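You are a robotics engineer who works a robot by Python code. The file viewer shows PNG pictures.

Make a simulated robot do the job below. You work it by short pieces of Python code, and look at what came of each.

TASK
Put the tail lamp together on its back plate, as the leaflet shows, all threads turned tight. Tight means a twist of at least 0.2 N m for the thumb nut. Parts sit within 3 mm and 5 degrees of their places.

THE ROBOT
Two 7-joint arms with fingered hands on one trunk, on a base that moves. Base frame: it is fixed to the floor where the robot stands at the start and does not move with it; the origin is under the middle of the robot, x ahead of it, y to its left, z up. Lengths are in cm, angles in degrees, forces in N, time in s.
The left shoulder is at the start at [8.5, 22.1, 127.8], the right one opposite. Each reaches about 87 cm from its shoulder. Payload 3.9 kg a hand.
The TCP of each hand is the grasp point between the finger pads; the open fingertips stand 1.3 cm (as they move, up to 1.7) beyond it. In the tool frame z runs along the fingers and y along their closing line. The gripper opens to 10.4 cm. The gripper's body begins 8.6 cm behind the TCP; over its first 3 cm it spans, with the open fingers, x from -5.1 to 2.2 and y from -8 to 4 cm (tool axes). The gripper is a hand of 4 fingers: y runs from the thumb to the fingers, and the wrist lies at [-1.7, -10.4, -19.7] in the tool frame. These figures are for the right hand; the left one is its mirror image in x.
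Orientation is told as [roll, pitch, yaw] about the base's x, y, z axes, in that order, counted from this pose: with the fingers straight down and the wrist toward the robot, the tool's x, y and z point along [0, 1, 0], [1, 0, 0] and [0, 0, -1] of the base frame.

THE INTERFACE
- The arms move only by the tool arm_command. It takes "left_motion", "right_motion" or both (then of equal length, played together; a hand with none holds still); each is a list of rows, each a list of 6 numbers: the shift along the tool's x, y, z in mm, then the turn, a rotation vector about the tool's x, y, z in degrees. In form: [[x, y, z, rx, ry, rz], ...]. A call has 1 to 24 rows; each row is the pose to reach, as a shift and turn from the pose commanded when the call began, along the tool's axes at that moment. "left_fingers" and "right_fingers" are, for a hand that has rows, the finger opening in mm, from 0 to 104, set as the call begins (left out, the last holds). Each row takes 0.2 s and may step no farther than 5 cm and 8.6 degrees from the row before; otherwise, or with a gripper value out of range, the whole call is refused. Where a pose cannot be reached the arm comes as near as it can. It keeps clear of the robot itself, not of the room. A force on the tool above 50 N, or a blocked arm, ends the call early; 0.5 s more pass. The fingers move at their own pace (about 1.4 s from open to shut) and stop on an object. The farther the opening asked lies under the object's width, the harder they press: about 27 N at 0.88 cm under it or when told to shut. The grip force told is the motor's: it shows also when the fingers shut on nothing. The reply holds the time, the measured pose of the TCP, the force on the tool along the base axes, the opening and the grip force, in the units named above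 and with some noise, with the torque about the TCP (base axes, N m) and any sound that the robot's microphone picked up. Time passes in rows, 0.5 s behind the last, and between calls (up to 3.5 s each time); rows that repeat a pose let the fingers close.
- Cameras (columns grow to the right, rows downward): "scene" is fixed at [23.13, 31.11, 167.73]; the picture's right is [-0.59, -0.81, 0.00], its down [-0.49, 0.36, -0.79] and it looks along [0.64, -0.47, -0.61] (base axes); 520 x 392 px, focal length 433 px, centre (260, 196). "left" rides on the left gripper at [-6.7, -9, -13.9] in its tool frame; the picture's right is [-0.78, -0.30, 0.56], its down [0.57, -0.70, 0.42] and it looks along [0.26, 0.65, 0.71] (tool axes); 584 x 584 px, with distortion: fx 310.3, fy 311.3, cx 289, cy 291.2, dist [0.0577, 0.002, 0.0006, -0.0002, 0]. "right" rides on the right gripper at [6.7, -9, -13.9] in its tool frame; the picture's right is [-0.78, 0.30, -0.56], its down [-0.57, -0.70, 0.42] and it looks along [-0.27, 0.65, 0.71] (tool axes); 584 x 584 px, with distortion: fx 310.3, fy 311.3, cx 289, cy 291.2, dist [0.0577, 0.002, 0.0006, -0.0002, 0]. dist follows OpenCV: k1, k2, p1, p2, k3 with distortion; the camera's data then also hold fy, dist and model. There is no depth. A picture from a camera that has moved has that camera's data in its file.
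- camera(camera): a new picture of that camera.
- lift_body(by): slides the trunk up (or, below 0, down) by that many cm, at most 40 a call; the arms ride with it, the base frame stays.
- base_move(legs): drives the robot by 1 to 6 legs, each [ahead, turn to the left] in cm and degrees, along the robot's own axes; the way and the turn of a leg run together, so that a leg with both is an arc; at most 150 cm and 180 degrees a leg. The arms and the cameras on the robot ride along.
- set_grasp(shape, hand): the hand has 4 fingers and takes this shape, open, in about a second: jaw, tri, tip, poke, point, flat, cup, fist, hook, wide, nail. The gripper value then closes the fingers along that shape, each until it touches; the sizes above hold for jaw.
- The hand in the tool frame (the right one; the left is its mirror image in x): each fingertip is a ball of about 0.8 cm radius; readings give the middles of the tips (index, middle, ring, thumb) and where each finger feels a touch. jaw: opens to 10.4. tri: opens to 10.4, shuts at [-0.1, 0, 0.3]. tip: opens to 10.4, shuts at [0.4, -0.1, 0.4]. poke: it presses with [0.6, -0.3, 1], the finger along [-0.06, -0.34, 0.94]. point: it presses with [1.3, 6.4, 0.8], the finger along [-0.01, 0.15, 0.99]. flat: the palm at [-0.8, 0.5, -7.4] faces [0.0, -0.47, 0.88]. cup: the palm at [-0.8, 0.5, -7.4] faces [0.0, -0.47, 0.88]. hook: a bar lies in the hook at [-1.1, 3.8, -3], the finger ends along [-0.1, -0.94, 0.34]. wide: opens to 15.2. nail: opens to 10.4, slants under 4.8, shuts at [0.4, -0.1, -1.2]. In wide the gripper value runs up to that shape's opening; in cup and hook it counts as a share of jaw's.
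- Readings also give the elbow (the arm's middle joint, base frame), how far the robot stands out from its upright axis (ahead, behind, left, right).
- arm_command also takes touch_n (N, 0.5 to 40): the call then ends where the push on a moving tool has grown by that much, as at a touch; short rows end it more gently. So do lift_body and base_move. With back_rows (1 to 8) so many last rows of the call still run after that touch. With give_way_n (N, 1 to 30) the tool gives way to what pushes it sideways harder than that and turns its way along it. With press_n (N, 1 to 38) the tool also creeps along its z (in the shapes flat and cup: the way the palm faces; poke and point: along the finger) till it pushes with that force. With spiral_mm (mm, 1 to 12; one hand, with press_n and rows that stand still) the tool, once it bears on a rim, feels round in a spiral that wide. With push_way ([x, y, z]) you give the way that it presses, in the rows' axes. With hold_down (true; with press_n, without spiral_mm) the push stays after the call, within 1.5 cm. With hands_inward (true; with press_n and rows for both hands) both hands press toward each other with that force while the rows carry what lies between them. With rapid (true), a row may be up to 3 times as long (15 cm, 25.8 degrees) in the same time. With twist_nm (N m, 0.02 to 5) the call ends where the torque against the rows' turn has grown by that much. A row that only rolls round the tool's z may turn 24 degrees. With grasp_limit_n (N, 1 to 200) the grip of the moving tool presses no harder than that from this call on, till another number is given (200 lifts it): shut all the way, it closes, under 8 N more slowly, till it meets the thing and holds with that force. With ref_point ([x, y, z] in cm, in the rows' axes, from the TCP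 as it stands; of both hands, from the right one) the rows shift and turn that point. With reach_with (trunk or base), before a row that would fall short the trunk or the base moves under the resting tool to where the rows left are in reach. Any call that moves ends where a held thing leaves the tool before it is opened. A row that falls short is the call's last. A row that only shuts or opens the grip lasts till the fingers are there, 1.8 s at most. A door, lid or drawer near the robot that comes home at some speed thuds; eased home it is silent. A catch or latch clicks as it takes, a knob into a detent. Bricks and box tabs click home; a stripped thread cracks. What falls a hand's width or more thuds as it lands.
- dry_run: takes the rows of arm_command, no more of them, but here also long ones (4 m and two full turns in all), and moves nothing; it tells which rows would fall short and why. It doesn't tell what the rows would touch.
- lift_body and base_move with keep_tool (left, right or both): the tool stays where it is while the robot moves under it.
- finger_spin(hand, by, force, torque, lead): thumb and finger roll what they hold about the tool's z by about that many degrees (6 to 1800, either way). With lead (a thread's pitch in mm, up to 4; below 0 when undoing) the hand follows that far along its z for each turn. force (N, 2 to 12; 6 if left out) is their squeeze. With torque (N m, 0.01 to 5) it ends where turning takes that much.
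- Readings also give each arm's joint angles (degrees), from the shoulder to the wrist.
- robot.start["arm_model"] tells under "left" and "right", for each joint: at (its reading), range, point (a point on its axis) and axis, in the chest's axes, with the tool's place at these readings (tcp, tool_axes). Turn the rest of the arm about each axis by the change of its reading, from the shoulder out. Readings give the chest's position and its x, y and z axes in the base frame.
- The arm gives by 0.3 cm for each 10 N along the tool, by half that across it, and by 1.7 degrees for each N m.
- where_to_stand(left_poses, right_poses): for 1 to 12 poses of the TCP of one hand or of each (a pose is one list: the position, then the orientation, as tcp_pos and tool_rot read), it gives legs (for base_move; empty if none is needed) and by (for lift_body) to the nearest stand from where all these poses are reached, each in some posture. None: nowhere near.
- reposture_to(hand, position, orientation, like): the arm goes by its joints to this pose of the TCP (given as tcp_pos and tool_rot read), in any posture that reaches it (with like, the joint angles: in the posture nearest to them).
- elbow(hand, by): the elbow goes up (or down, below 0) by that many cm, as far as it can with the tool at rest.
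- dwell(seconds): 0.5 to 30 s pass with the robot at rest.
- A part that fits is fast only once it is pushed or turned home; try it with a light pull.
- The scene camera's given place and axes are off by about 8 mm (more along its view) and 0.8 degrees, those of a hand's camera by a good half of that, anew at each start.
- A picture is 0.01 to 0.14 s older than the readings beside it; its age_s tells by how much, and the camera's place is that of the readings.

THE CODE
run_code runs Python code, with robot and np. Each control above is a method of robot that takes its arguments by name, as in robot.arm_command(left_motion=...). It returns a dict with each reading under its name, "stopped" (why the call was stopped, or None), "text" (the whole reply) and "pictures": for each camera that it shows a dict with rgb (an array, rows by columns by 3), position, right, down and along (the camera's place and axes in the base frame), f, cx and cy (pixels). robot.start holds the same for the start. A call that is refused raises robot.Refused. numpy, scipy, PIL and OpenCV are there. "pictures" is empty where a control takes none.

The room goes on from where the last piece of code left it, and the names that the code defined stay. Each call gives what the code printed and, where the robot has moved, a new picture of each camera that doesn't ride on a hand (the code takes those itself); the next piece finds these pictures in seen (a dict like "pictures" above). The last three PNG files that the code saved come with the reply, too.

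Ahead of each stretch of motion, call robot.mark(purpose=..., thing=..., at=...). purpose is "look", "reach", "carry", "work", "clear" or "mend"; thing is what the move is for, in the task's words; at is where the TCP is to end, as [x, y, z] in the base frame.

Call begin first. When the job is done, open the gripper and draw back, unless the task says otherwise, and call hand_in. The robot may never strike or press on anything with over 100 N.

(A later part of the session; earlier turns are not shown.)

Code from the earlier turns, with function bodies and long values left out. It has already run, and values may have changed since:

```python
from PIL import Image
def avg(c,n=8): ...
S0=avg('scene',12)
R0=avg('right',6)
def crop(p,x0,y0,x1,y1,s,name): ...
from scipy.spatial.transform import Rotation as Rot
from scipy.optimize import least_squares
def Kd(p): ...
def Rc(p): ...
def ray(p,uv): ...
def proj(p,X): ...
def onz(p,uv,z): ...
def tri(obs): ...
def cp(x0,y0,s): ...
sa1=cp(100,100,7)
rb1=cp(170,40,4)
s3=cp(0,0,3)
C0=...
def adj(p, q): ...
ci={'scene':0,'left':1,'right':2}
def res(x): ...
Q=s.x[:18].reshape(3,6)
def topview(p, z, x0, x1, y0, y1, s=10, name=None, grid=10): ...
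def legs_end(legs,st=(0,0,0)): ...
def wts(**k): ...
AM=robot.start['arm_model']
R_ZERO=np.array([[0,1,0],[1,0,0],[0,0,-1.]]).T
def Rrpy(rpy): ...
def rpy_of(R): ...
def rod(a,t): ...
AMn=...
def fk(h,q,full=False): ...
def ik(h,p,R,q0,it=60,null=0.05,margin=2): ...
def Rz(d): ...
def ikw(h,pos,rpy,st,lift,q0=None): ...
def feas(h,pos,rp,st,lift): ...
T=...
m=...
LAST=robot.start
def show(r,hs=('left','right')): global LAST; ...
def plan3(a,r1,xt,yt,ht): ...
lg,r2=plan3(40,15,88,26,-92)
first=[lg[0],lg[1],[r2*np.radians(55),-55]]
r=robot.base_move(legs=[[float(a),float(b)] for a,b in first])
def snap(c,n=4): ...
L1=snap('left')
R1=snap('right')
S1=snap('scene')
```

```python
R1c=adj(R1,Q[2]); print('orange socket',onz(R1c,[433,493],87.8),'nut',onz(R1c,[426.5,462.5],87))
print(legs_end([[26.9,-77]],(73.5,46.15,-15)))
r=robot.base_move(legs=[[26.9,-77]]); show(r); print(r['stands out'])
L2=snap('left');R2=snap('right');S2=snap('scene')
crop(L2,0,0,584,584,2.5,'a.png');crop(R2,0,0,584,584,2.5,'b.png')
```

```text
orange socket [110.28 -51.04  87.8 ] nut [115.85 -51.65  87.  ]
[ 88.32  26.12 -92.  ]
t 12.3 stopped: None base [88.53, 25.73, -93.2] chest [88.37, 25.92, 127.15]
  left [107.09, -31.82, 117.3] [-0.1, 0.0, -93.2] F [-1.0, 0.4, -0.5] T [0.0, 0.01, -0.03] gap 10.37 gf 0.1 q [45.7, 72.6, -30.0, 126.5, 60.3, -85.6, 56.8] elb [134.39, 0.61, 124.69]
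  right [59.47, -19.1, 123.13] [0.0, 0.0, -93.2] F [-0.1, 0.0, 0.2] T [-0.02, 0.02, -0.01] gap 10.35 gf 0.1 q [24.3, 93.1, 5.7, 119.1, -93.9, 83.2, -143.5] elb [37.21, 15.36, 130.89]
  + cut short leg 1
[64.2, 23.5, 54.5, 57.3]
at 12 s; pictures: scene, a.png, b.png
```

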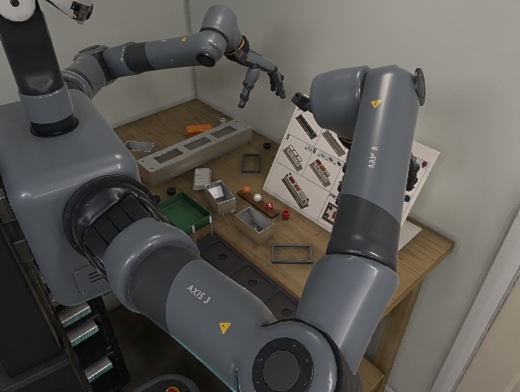

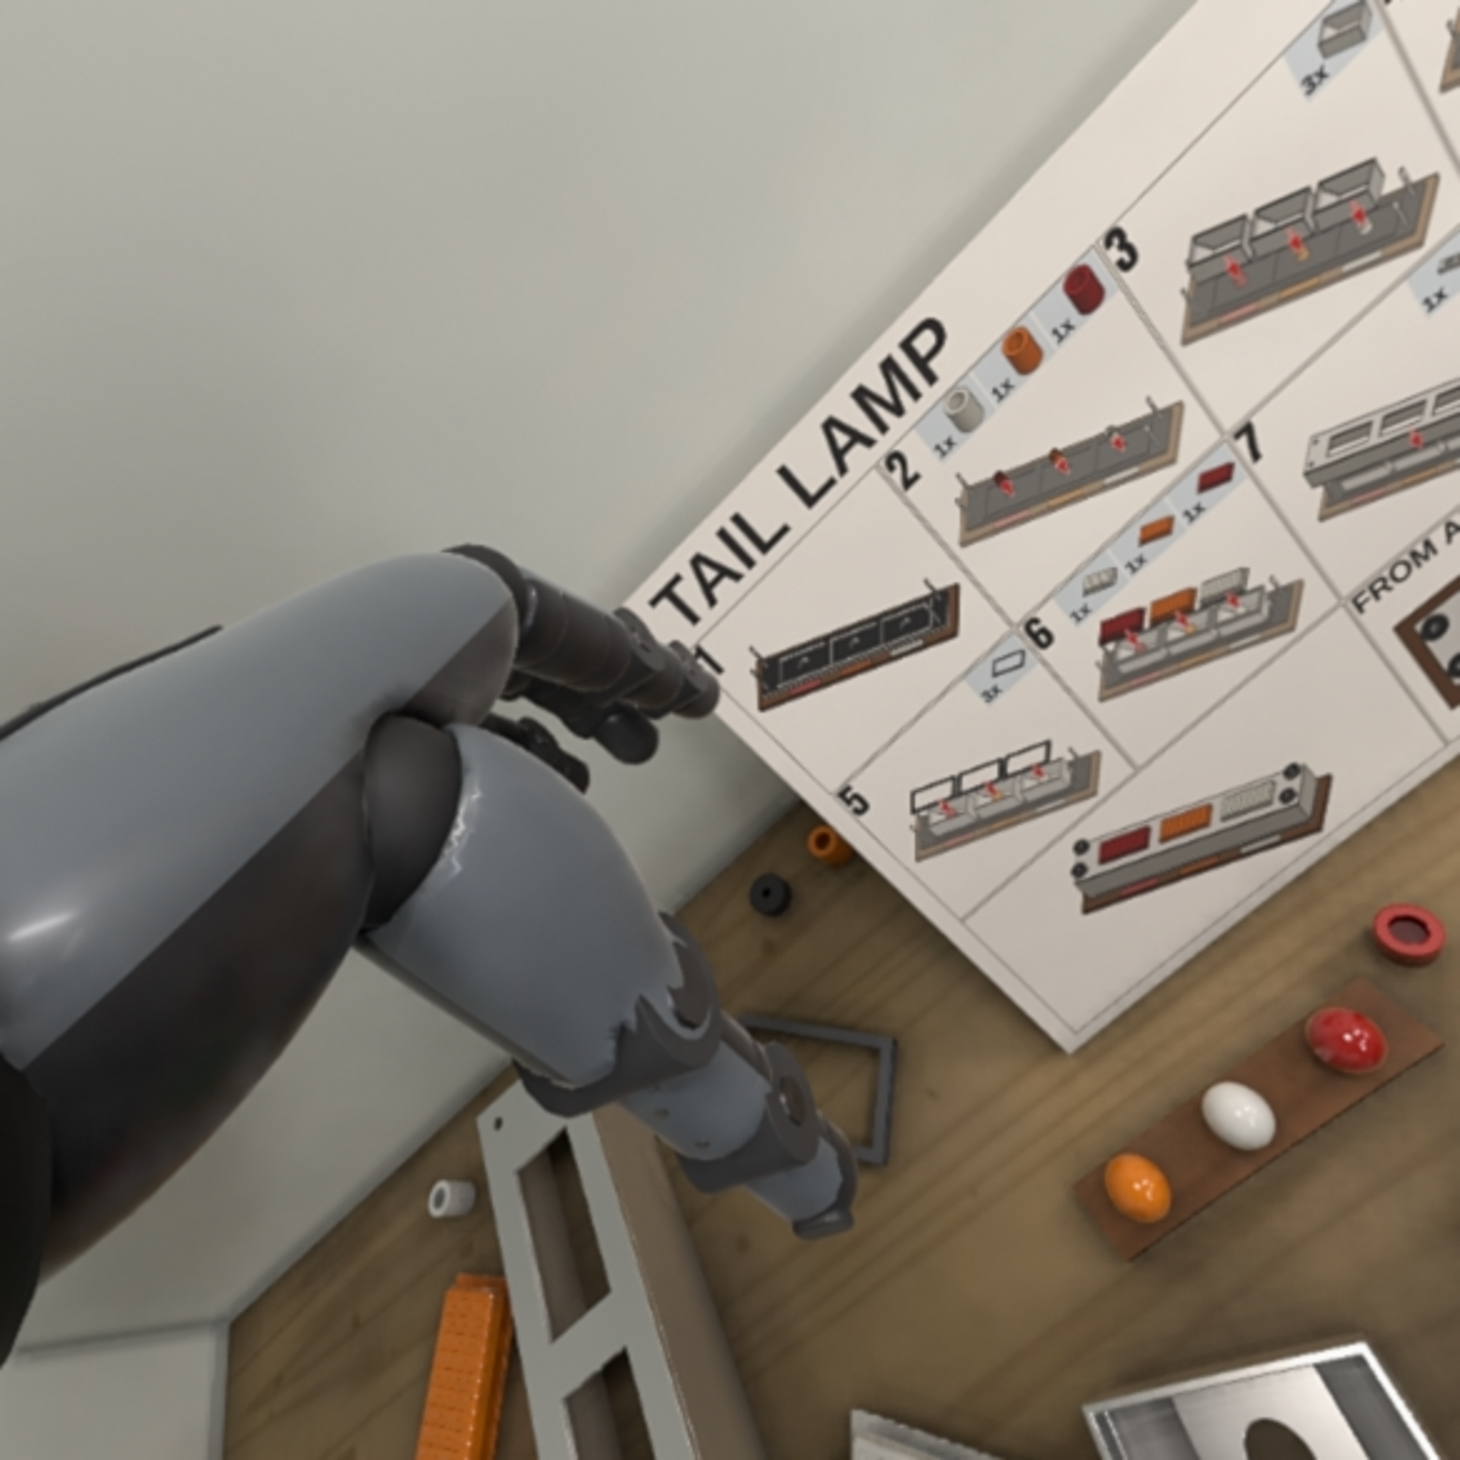

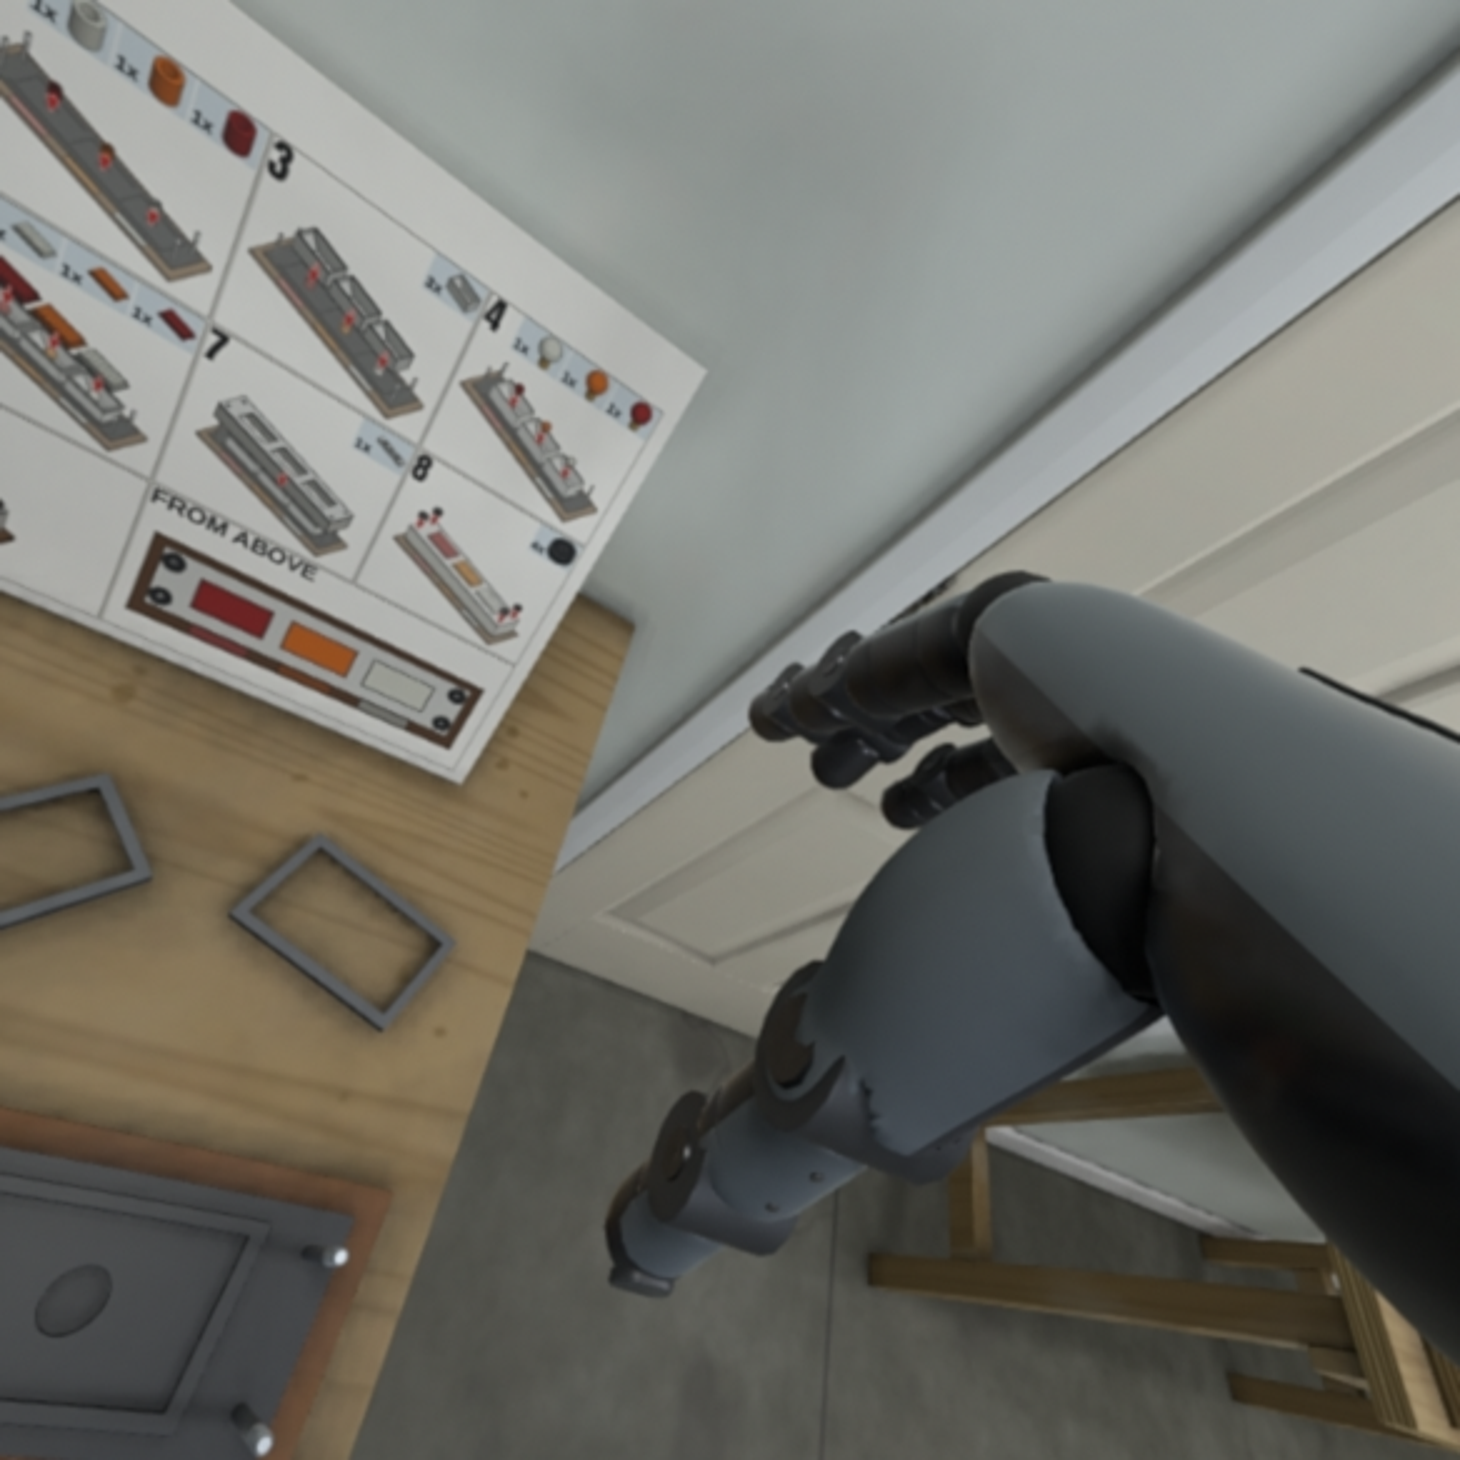

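```python
print(r['text'][-600:])
crop(L2,250,280,450,480,7,'a.png');crop(R1,330,400,530,584,7,'b.png');crop(L2,420,300,584,584,5,'c.png')
```

```text
st_force: [-0.1, 0.0, 0.2]
right_ft_torque: [-0.02, 0.02, -0.01]
right_finger_gap: 10.35
right_gripper_force: 0.1
right_shape: jaw
right_fingertips: [[1.08, 5.84, 0.36], [-1.16, 6.06, 0.4], [-3.55, 6.08, -0.03], [0.02, -5.97, 0.13]]
right_joint angles: [24.3, 93.1, 5.7, 119.1, -93.9, 83.2, -143.5]
right_elbow: [37.21, 15.36, 130.89]
trunk travel left (down, up): [-72.5, 21.5]
robot x, y, heading: [88.53, 25.73, -93.2]
stands out: [64.2, 23.5, 54.5, 57.3]
chest position: [88.37, 25.92, 127.15]
chest axes: [[-0.0568, -0.9984, 0.0], [0.9984, -0.0568, -0.0001], [0.0001, 0.0, 1.0]]
cut short: leg 1
at 12 s; pictures: a.png, b.png, c.png
```

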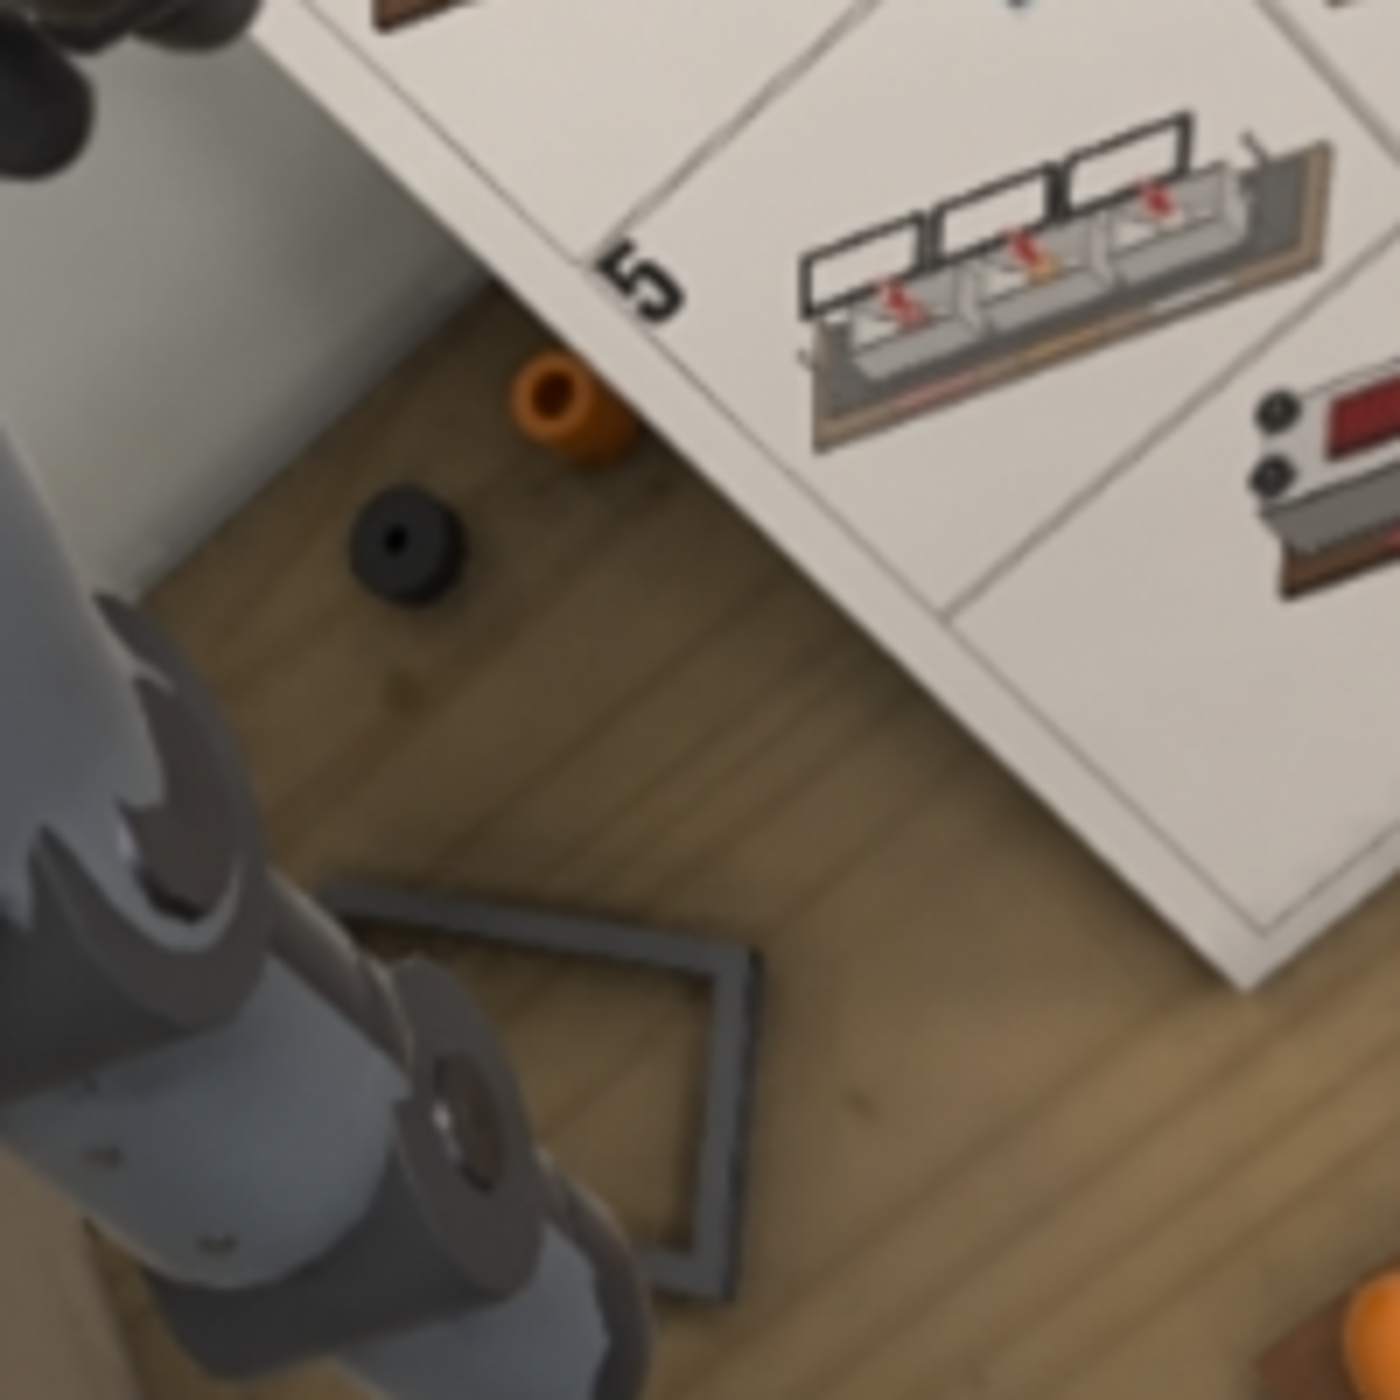

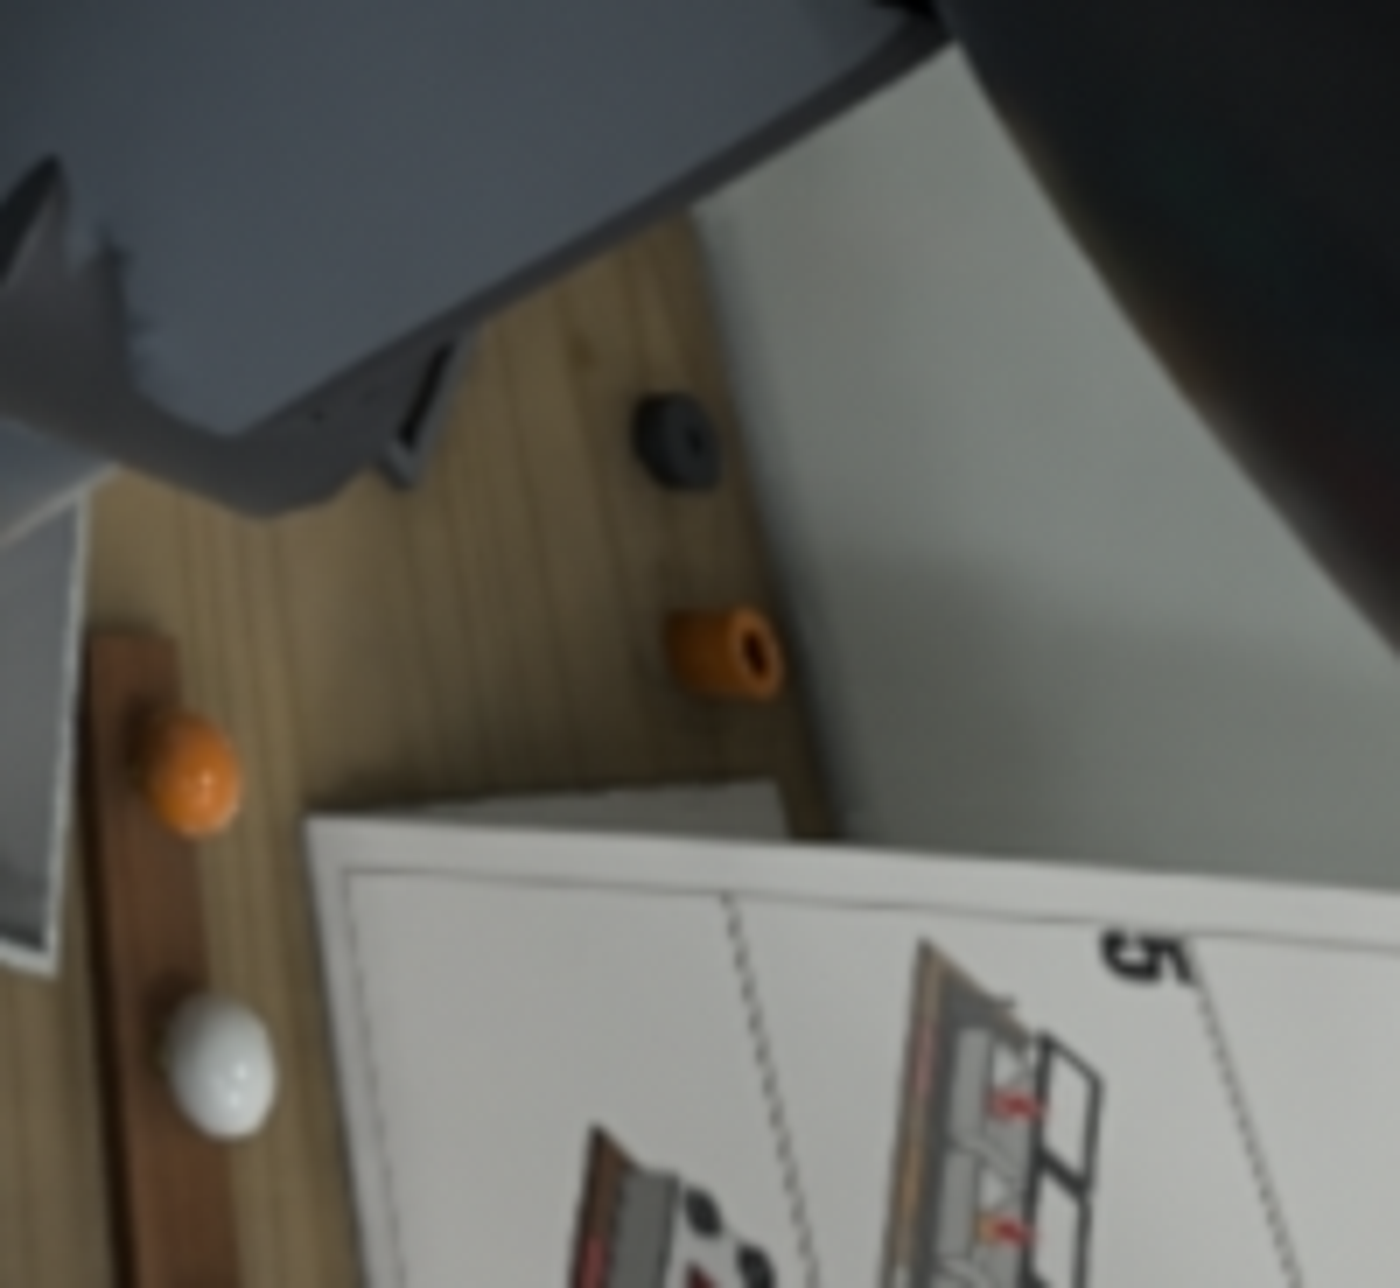

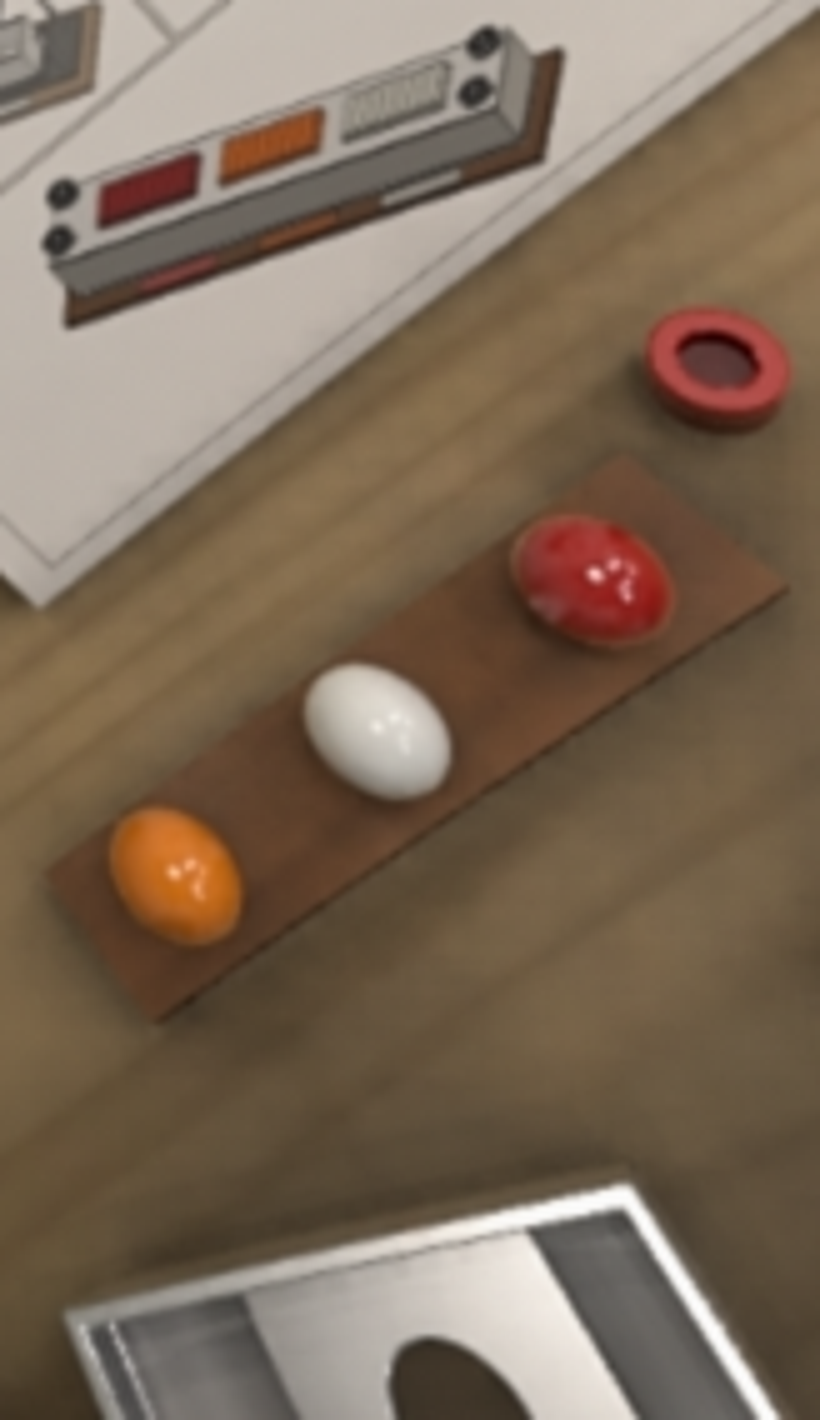

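```python
la=cp(250,280,7); lc2=cp(420,300,5); f25=cp(0,0,2.5); rb2=cp(330,400,7); r1=cp(-584,0,1.5); l1=cp(0,0,1.5)
OBS={k:list(v) for k,v in C0.items()}
def ob(k,p,uv): OBS.setdefault(k,[]).append((p,np.array(uv,float)))
for k,p,uv in [('sockO',L2,la(552,397)),('sockO',R1,rb2(756,652)),('nut4',L2,la(397,539)),('nut4',R1,rb2(693,440)),('bo',L2,lc2(177,876)),('bo',R1,rb2(195,774)),('bw',L2,lc2(378,731)),('bw',R1,rb2(220,1068)),('br',L2,lc2(592,580)),
 ('sockR',L2,lc2(718,361)),('leafBL',L2,la(1245,993)),('leafBL',R1,rb2(306,818)),('sockW',L2,f25(441,1199)),('sockW',S0,sa1(856,134)),('hH3',L2,f25(497,1123)),('tNL',R1,r1(1217,275)),('tNL',L1,l1(685,169)),
 ('hH1',R1,r1(1302,477)),('hH2',R1,r1(1301,517)),('nut1',R1,r1(1246,592)),('nut2',R1,r1(1290,597)),('h3',R2,f25(73,1300)),('studD',R2,f25(338,1256)),('studC',R2,f25(262,1443)),('leafBR',R2,f25(462,783)),('bFR',R2,f25(391,1192)),('tFR',R2,f25(634,626)),('tFR',S0,s3(1362,730)),('tFL',L2,f25(229,1323)),
 ('leafTR',R2,f25(707,371)),('leafTR',S0,s3(1321,455)),('flapL',R1,rb2(775,780))]: ob(k,p,uv)
del OBS['flapL']
SAMEZ=[('studA','studB','studC','studD'),('h1','h2','h3'),('bo','bw','br'),('tNR','tNL','tFL','tFR'),('bNR','bFR','bNL'),('hH1','hH2','hH3','hH4'),('sockR','sockO','sockW'),('nut1','nut2','nut4')]
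EXTRA=[]
from scipy.sparse import lil_matrix
def BA(verbose=True,sig=0.4):
    global Q,D,VW
    keys=[k for k in OBS if len(OBS[k])>=2 or any(k in g for g in SAMEZ)]
    views=[];
    for k in keys:
        for p,uv in OBS[k]:
            if not any(p is v for v in views): views.append(p)
    byv=[[(i,uv) for i,k in enumerate(keys) for p,uv in OBS[k] if p is v] for v in views]
    idx=[np.array([i for i,_ in b]) for b in byv]; uvs=[np.array([u for _,u in b]) for b in byv]
    nv=len(views)
    def cam(x,j):
        v=views[j]; q=x[:18].reshape(3,6)[ci[v['cam']]]
        return adj(v,q+(0 if v['cam']=='scene' else x[18+6*j:24+6*j]))
    def res(x):
        Qq=x[:18].reshape(3,6); X=x[18+6*nv:].reshape(-1,3); r=[]
        for j in range(nv):
            e=(proj(cam(x,j),X[idx[j]])-uvs[j]).ravel()/sig
            r.append(np.sign(e)*np.sqrt(2*4*(np.sqrt(1+e*e/4)-1)))
        V=x[18:18+6*nv].reshape(-1,6)
        r+=[Qq[0]/.6,Qq[1:,:3].ravel()/.3,Qq[1:,3:].ravel()/.35,V[:,:3].ravel()/.08,V[:,3:].ravel()/.08]
        Dd=dict(zip(keys,X))
        for g in SAMEZ:
            z=np.array([Dd[k][2] for k in g if k in Dd]); r.append((z-z.mean())/.03)
        for f in EXTRA: r.append(np.atleast_1d(f(Dd,Qq)))
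        return np.concatenate(r)
    def init(k):
        if 'D' in globals() and k in D: return D[k]
        o=[(adj(p,Q[ci[p['cam']]]),uv) for p,uv in OBS[k]]
        return tri(o)[0] if len(o)>1 else onz(o[0][0],o[0][1],88)
    x0=np.r_[Q.ravel(),np.zeros(6*nv),np.ravel([init(k) for k in keys])]
    s=least_squares(res,x0,max_nfev=15); x=s.x
    Q=x[:18].reshape(3,6); D=dict(zip(keys,x[18+6*nv:].reshape(-1,3)))
    cov=np.linalg.inv(s.jac.T@s.jac); sd=np.sqrt(np.diag(cov))
    for j,v in enumerate(views): v['fit']={kk:cam(x,j)[kk] for kk in('position','right','down','along')}
    print('cost',round(s.cost,1),'Q\n',Q,'\nsd',sd[:18].reshape(3,6)[1:].ravel())
    if verbose:
        for i,k in enumerate(keys):
            if verbose is True or k in verbose: print(k,D[k],'+-',sd[18+6*nv+3*i:21+6*nv+3*i],[round(float(np.linalg.norm(proj(cal(p),D[k])-uv)),1) for p,uv in OBS[k]])
def cal(p):
    if 'fit' in p: o=dict(p); o.update(p['fit']); return o
    return adj(p,Q[ci[p['cam']]])
BA()
print('flap',onz(cal(R1),rb2(775,780),86.6),'back edge',onz(cal(R1),rb2(835,838),86.3),onz(cal(R1),rb2(690,210),86.3),onz(cal(L2),la(490,285),86.3))
```

```text
cost 48.0 Q
 [[ 0.72 -0.35  1.08 -1.18  0.3   0.02]
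 [ 0.28 -0.11 -0.24 -0.05 -0.19 -0.6 ]
 [-0.32 -0.65  0.08  0.45 -0.83 -0.06]] 
sd [0.16 0.15 0.17 0.11 0.12 0.11 0.15 0.13 0.16 0.1  0.11 0.1 ]
studA [95.4  -2.73 96.73] +- [0.14 0.1  0.23] [0.2, 0.0, 0.1]
studB [96.01 -7.86 96.73] +- [0.14 0.1  0.23] [0.1, 0.1, 0.1]
studC [58.55 -6.96 96.72] +- [0.08 0.08 0.23] [0.4, 0.9, 0.2]
studD [ 59.19 -12.1   96.74] +- [0.08 0.07 0.23] [0.2, 0.5, 0.2]
h1 [88.24 -6.18 89.86] +- [0.13 0.1  0.24] [0.2, 0.1, 0.0]
h2 [77.34 -7.41 89.86] +- [0.1  0.09 0.24] [0.2, 0.0, 0.1]
h3 [66.38 -8.64 89.86] +- [0.09 0.08 0.24] [0.3, 0.3, 0.1]
bo [106.46 -25.65  90.32] +- [0.11 0.11 0.23] [0.3, 0.2, 0.3, 0.1, 0.6]
bw [101.51 -26.21  90.32] +- [0.11 0.1  0.23] [0.3, 0.1, 0.1, 0.1, 0.2]
br [ 96.59 -26.8   90.32] +- [0.1  0.1  0.23] [0.3, 0.2, 0.1, 0.1]
tNR [52.6  -2.77 87.49] +- [0.09 0.09 0.25] [0.2, 0.1]
tNL [165.92   9.88  87.49] +- [0.24 0.19 0.25] [0.1, 0.4, 1.1, 0.3, 0.1]
tFL [172.27 -45.91  87.49] +- [0.37 0.25 0.25] [0.6, 0.3, 0.1]
bNR [55.31 -3.73 88.9 ] +- [0.09 0.09 0.25] [0.2, 0.1]
bFR [ 56.66 -15.2   88.91] +- [0.08 0.08 0.25] [0.4, 0.6, 0.3]
bNL [97.93  1.02 88.91] +- [0.18 0.12 0.25] [0.4, 0.3]
sockR [ 92.08 -28.98  90.23] +- [0.1  0.1  0.24] [0.2, 0.2, 0.0]
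hH1 [133.68  -6.13  93.13] +- [0.17 0.15 0.24] [0.1, 0.2, 0.4, 0.3]
hH2 [128.52  -6.72  93.13] +- [0.15 0.14 0.24] [0.2, 0.4, 0.2, 0.3]
hH3 [137.7  -43.08  93.12] +- [0.22 0.19 0.24] [0.1, 1.7, 0.2]
hH4 [132.67 -43.89  93.13] +- [0.29 0.21 0.24] [0.5, 0.4]
nut1 [119.68  -3.13  89.3 ] +- [0.13 0.13 0.24] [0.4, 0.1, 0.3, 0.5]
nut2 [120.45  -8.55  89.32] +- [0.13 0.13 0.24] [0.1, 0.2, 0.3, 0.3]
leafTL [107.72 -46.26 114.28] +- [0.38 0.24 0.27] [0.3, 0.2]
leafBL [106.   -31.29  88.37] +- [0.12 0.12 0.24] [0.5, 0.5, 0.3, 0.1]
leafBR [ 64.35 -36.84  88.63] +- [0.11 0.13 0.28] [0.3, 0.1, 0.2]
sockO [111.27 -47.45  90.23] +- [0.14 0.17 0.24] [0.1, 0.1]
nut4 [116.39 -47.38  89.31] +- [0.15 0.18 0.24] [0.1, 0.1]
sockW [146.2  -42.61  90.23] +- [0.26 0.2  0.24] [0.2, 0.6]
tFR [ 58.84 -58.79  87.49] +- [0.13 0.2  0.25] [0.3, 0.3]
leafTR [ 66.22 -51.58 114.48] +- [0.12 0.27 0.27] [0.2, 0.4]
flap [108.62 -52.38  86.6 ] back edge [107.51 -55.16  86.3 ] [124.19 -53.35  86.3 ] [112.34 -53.62  86.3 ]
at 12 s; pictures: none, as the robot has not moved
```

```python
from scipy.spatial.transform import Slerp
def meas(h,r=None):
    r=r or LAST; return np.array(r[h+'_tcp_pos'],float),Rrpy(r[h+'_tool_rot'])
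CMD={h:list(meas(h)) for h in('left','right')}
def row_of(h,p,R):
    p0,R0_=CMD[h]; return [float(v) for v in np.r_[10*R0_.T@(np.array(p,float)-p0),np.degrees(Rot.from_matrix(R0_.T@R).as_rotvec())]]
def asR(o): 
    o=np.array(o,float); return o if o.shape==(3,3) else Rrpy(o)
def dry(h,wps):
    r=robot.dry_run(**{h+'_motion':[row_of(h,p,asR(o)) for p,o in wps]}); return r['text']
print(dry('left',[([115,-30,110],[0,0,-130]),([111.3,-47.4,100],[0,0,-170]),([111.3,-47.4,89.6],[0,0,-170])]))
for yaw in(-84,-130):
  for pos in ([88.2,-6.2,93],[77.3,-7.4,93],[66.4,-8.6,93]):
    print('L',yaw,pos,dry('left',[([pos[0],pos[1]-5,106],[0,0,yaw]),([pos[0],pos[1],102],[0,0,yaw]),(pos,[0,0,yaw])]))
for yaw in(-84,-60):
  for pos in ([88.2,-6.2,93],[77.3,-7.4,93],[66.4,-8.6,93]):
    print('R',yaw,pos,dry('right',[([pos[0],pos[1]-5,106],[0,0,yaw]),([pos[0],pos[1],102],[0,0,yaw]),(pos,[0,0,yaw])]))
```

```text
left hand would fall short: row 3 (row 3: the arm is stretched; short by 9.9 cm and 0.0 degrees; the last pose is in reach with the trunk moved by -15.0 cm; with reach_with the robot looks for a place from which the rows are in reach)
left fingertips at the last pose, as now bent (base frame): [[105.3, -47.2, 89.2], [105.6, -49.4, 89.1], [106.0, -51.8, 89.5], [117.3, -46.3, 89.5]]
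L -84 [88.2, -6.2, 93] left hand would fall short: row 1, 2, 3 (row 1: joint 4, 6 at its end (1 is at the shoulder); short by 11.8 cm and 4.0 degrees; another posture of the arm reaches the last pose; with reach_with the robot looks for a place from which the rows are in reach)
left fingertips at the last pose, as now bent (base frame): [[87.7, -12.1, 92.6], [90.0, -12.0, 92.5], [92.4, -11.7, 92.9], [87.7, -0.1, 92.8]]
L -84 [77.3, -7.4, 93] every row is in reach
left fingertips at the last pose, as now bent (base frame): [[76.8, -13.3, 92.6], [79.1, -13.2, 92.5], [81.5, -12.9, 92.9], [76.8, -1.3, 92.8]]
L -84 [66.4, -8.6, 93] every row is in reach
left fingertips at the last pose, as now bent (base frame): [[65.9, -14.5, 92.6], [68.2, -14.3, 92.5], [70.6, -14.1, 92.9], [65.9, -2.5, 92.8]]
L -130 [88.2, -6.2, 93] left hand would fall short: row 2, 3 (row 2: the arm would meet the robot's body; short by 5.8 cm and 0.0 degrees; another posture of the arm reaches the last pose; with reach_with the robot looks for a place from which the rows are in reach)
left fingertips at the last pose, as now bent (base frame): [[83.6, -9.8, 92.6], [85.3, -11.4, 92.5], [87.1, -12.9, 92.9], [92.1, -1.5, 92.8]]
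L -130 [77.3, -7.4, 93] every row is in reach
left fingertips at the last pose, as now bent (base frame): [[72.7, -11.0, 92.6], [74.4, -12.6, 92.5], [76.2, -14.1, 92.9], [81.2, -2.7, 92.8]]
L -130 [66.4, -8.6, 93] every row is in reach
left fingertips at the last pose, as now bent (base frame): [[61.8, -12.2, 92.6], [63.5, -13.8, 92.5], [65.3, -15.3, 92.9], [70.3, -3.9, 92.8]]
R -84 [88.2, -6.2, 93] every row is in reach
right fingertips at the last pose, as now bent (base frame): [[90.1, -12.0, 92.7], [87.9, -12.3, 92.6], [85.5, -12.6, 93.0], [87.7, -0.3, 92.9]]
R -84 [77.3, -7.4, 93] right hand would fall short: row 3 (row 3: joint 1, 2, 4 at its end (1 is at the shoulder); short by 7.4 cm and 0.0 degrees; another posture of the arm reaches the last pose; with reach_with the robot looks for a place from which the rows are in reach)
right fingertips at the last pose, as now bent (base frame): [[79.2, -13.2, 92.7], [77.0, -13.5, 92.6], [74.6, -13.8, 93.0], [76.8, -1.5, 92.9]]
R -84 [66.4, -8.6, 93] every row is in reach
right fingertips at the last pose, as now bent (base frame): [[68.3, -14.4, 92.7], [66.1, -14.7, 92.6], [63.7, -15.0, 93.0], [65.9, -2.7, 92.9]]
R -60 [88.2, -6.2, 93] every row is in reach
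right fingertips at the last pose, as now bent (base frame): [[92.3, -10.8, 92.7], [90.4, -12.0, 92.6], [88.3, -13.2, 93.0], [85.4, -1.1, 92.9]]
R -60 [77.3, -7.4, 93] right hand would fall short: row 3 (row 3: joint 1, 2 at its end (1 is at the shoulder); short by 3.1 cm and 0.0 degrees; another posture of the arm reaches the last pose; with reach_with the robot looks for a place from which the rows are in reach)
right fingertips at the last pose, as now bent (base frame): [[81.4, -12.0, 92.7], [79.5, -13.2, 92.6], [77.4, -14.4, 93.0], [74.4, -2.2, 92.9]]
R -60 [66.4, -8.6, 93] every row is in reach
right fingertips at the last pose, as now bent (base frame): [[70.5, -13.1, 92.7], [68.6, -14.4, 92.6], [66.5, -15.6, 93.0], [63.5, -3.4, 92.9]]
at 12 s; pictures: scene
```

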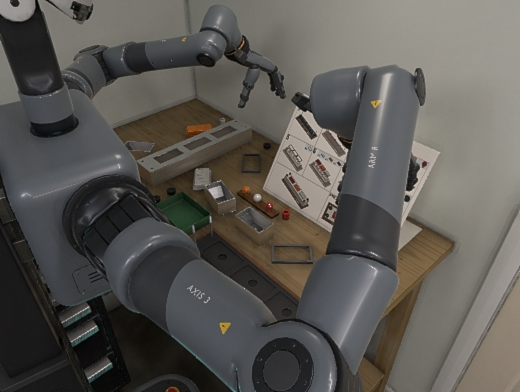

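```python
def vline(obs):
    A=[];b=[]
    for p,uv in obs:
        p=cal(p);v=ray(p,uv);n=np.array([-v[1],v[0]]);n/=np.linalg.norm(n);A.append(n);b.append(n@p['position'][:2])
    x=np.linalg.lstsq(np.array(A),np.array(b),rcond=None)[0]; return x,np.array(A)@x-b
print(vline([(S0,s3(562,10)),(S0,s3(583,250)),(R0,rb1(1110,158)),(R0,rb1(860,415)),(R1,r1(1740,215)),(R1,r1(1560,331)),(L2,f25(60,1348)),(L2,f25(200,1327))]))
robot.mark(purpose='reach',thing='orange socket',at=[111.3,-47.4,89.6])
r=robot.set_grasp(shape='tri',hand='left'); show(r,['left']); print(r['left_fingertips'])
L3=snap('left');S3=snap('scene')
crop(L3,0,0,584,584,2,'a.png');crop(S3,190,0,330,130,8,'b.png')
```

```text
(array([172.68, -46.12]), array([ 0.32,  0.02, -0.1 ,  0.01, -0.25,  0.1 , -0.07, -0.05]))
t 13.2 stopped: None base [88.53, 25.73, -93.2] chest [88.35, 25.9, 127.15]
  left [107.05, -31.85, 117.3] [-0.1, 0.0, -93.3] F [0.6, 0.7, 0.3] T [-0.01, -0.01, 0.02] gap 10.39 gf 0.0 q [45.7, 72.6, -30.0, 126.5, 60.3, -85.6, 56.8] elb [134.39, 0.61, 124.69]
[[-1.19, 5.88, 0.34], [1.02, 6.03, 0.34], [2.97, -0.7, -4.94], [-0.02, -6.0, 0.06]]
at 13 s; pictures: scene, a.png, b.png
```

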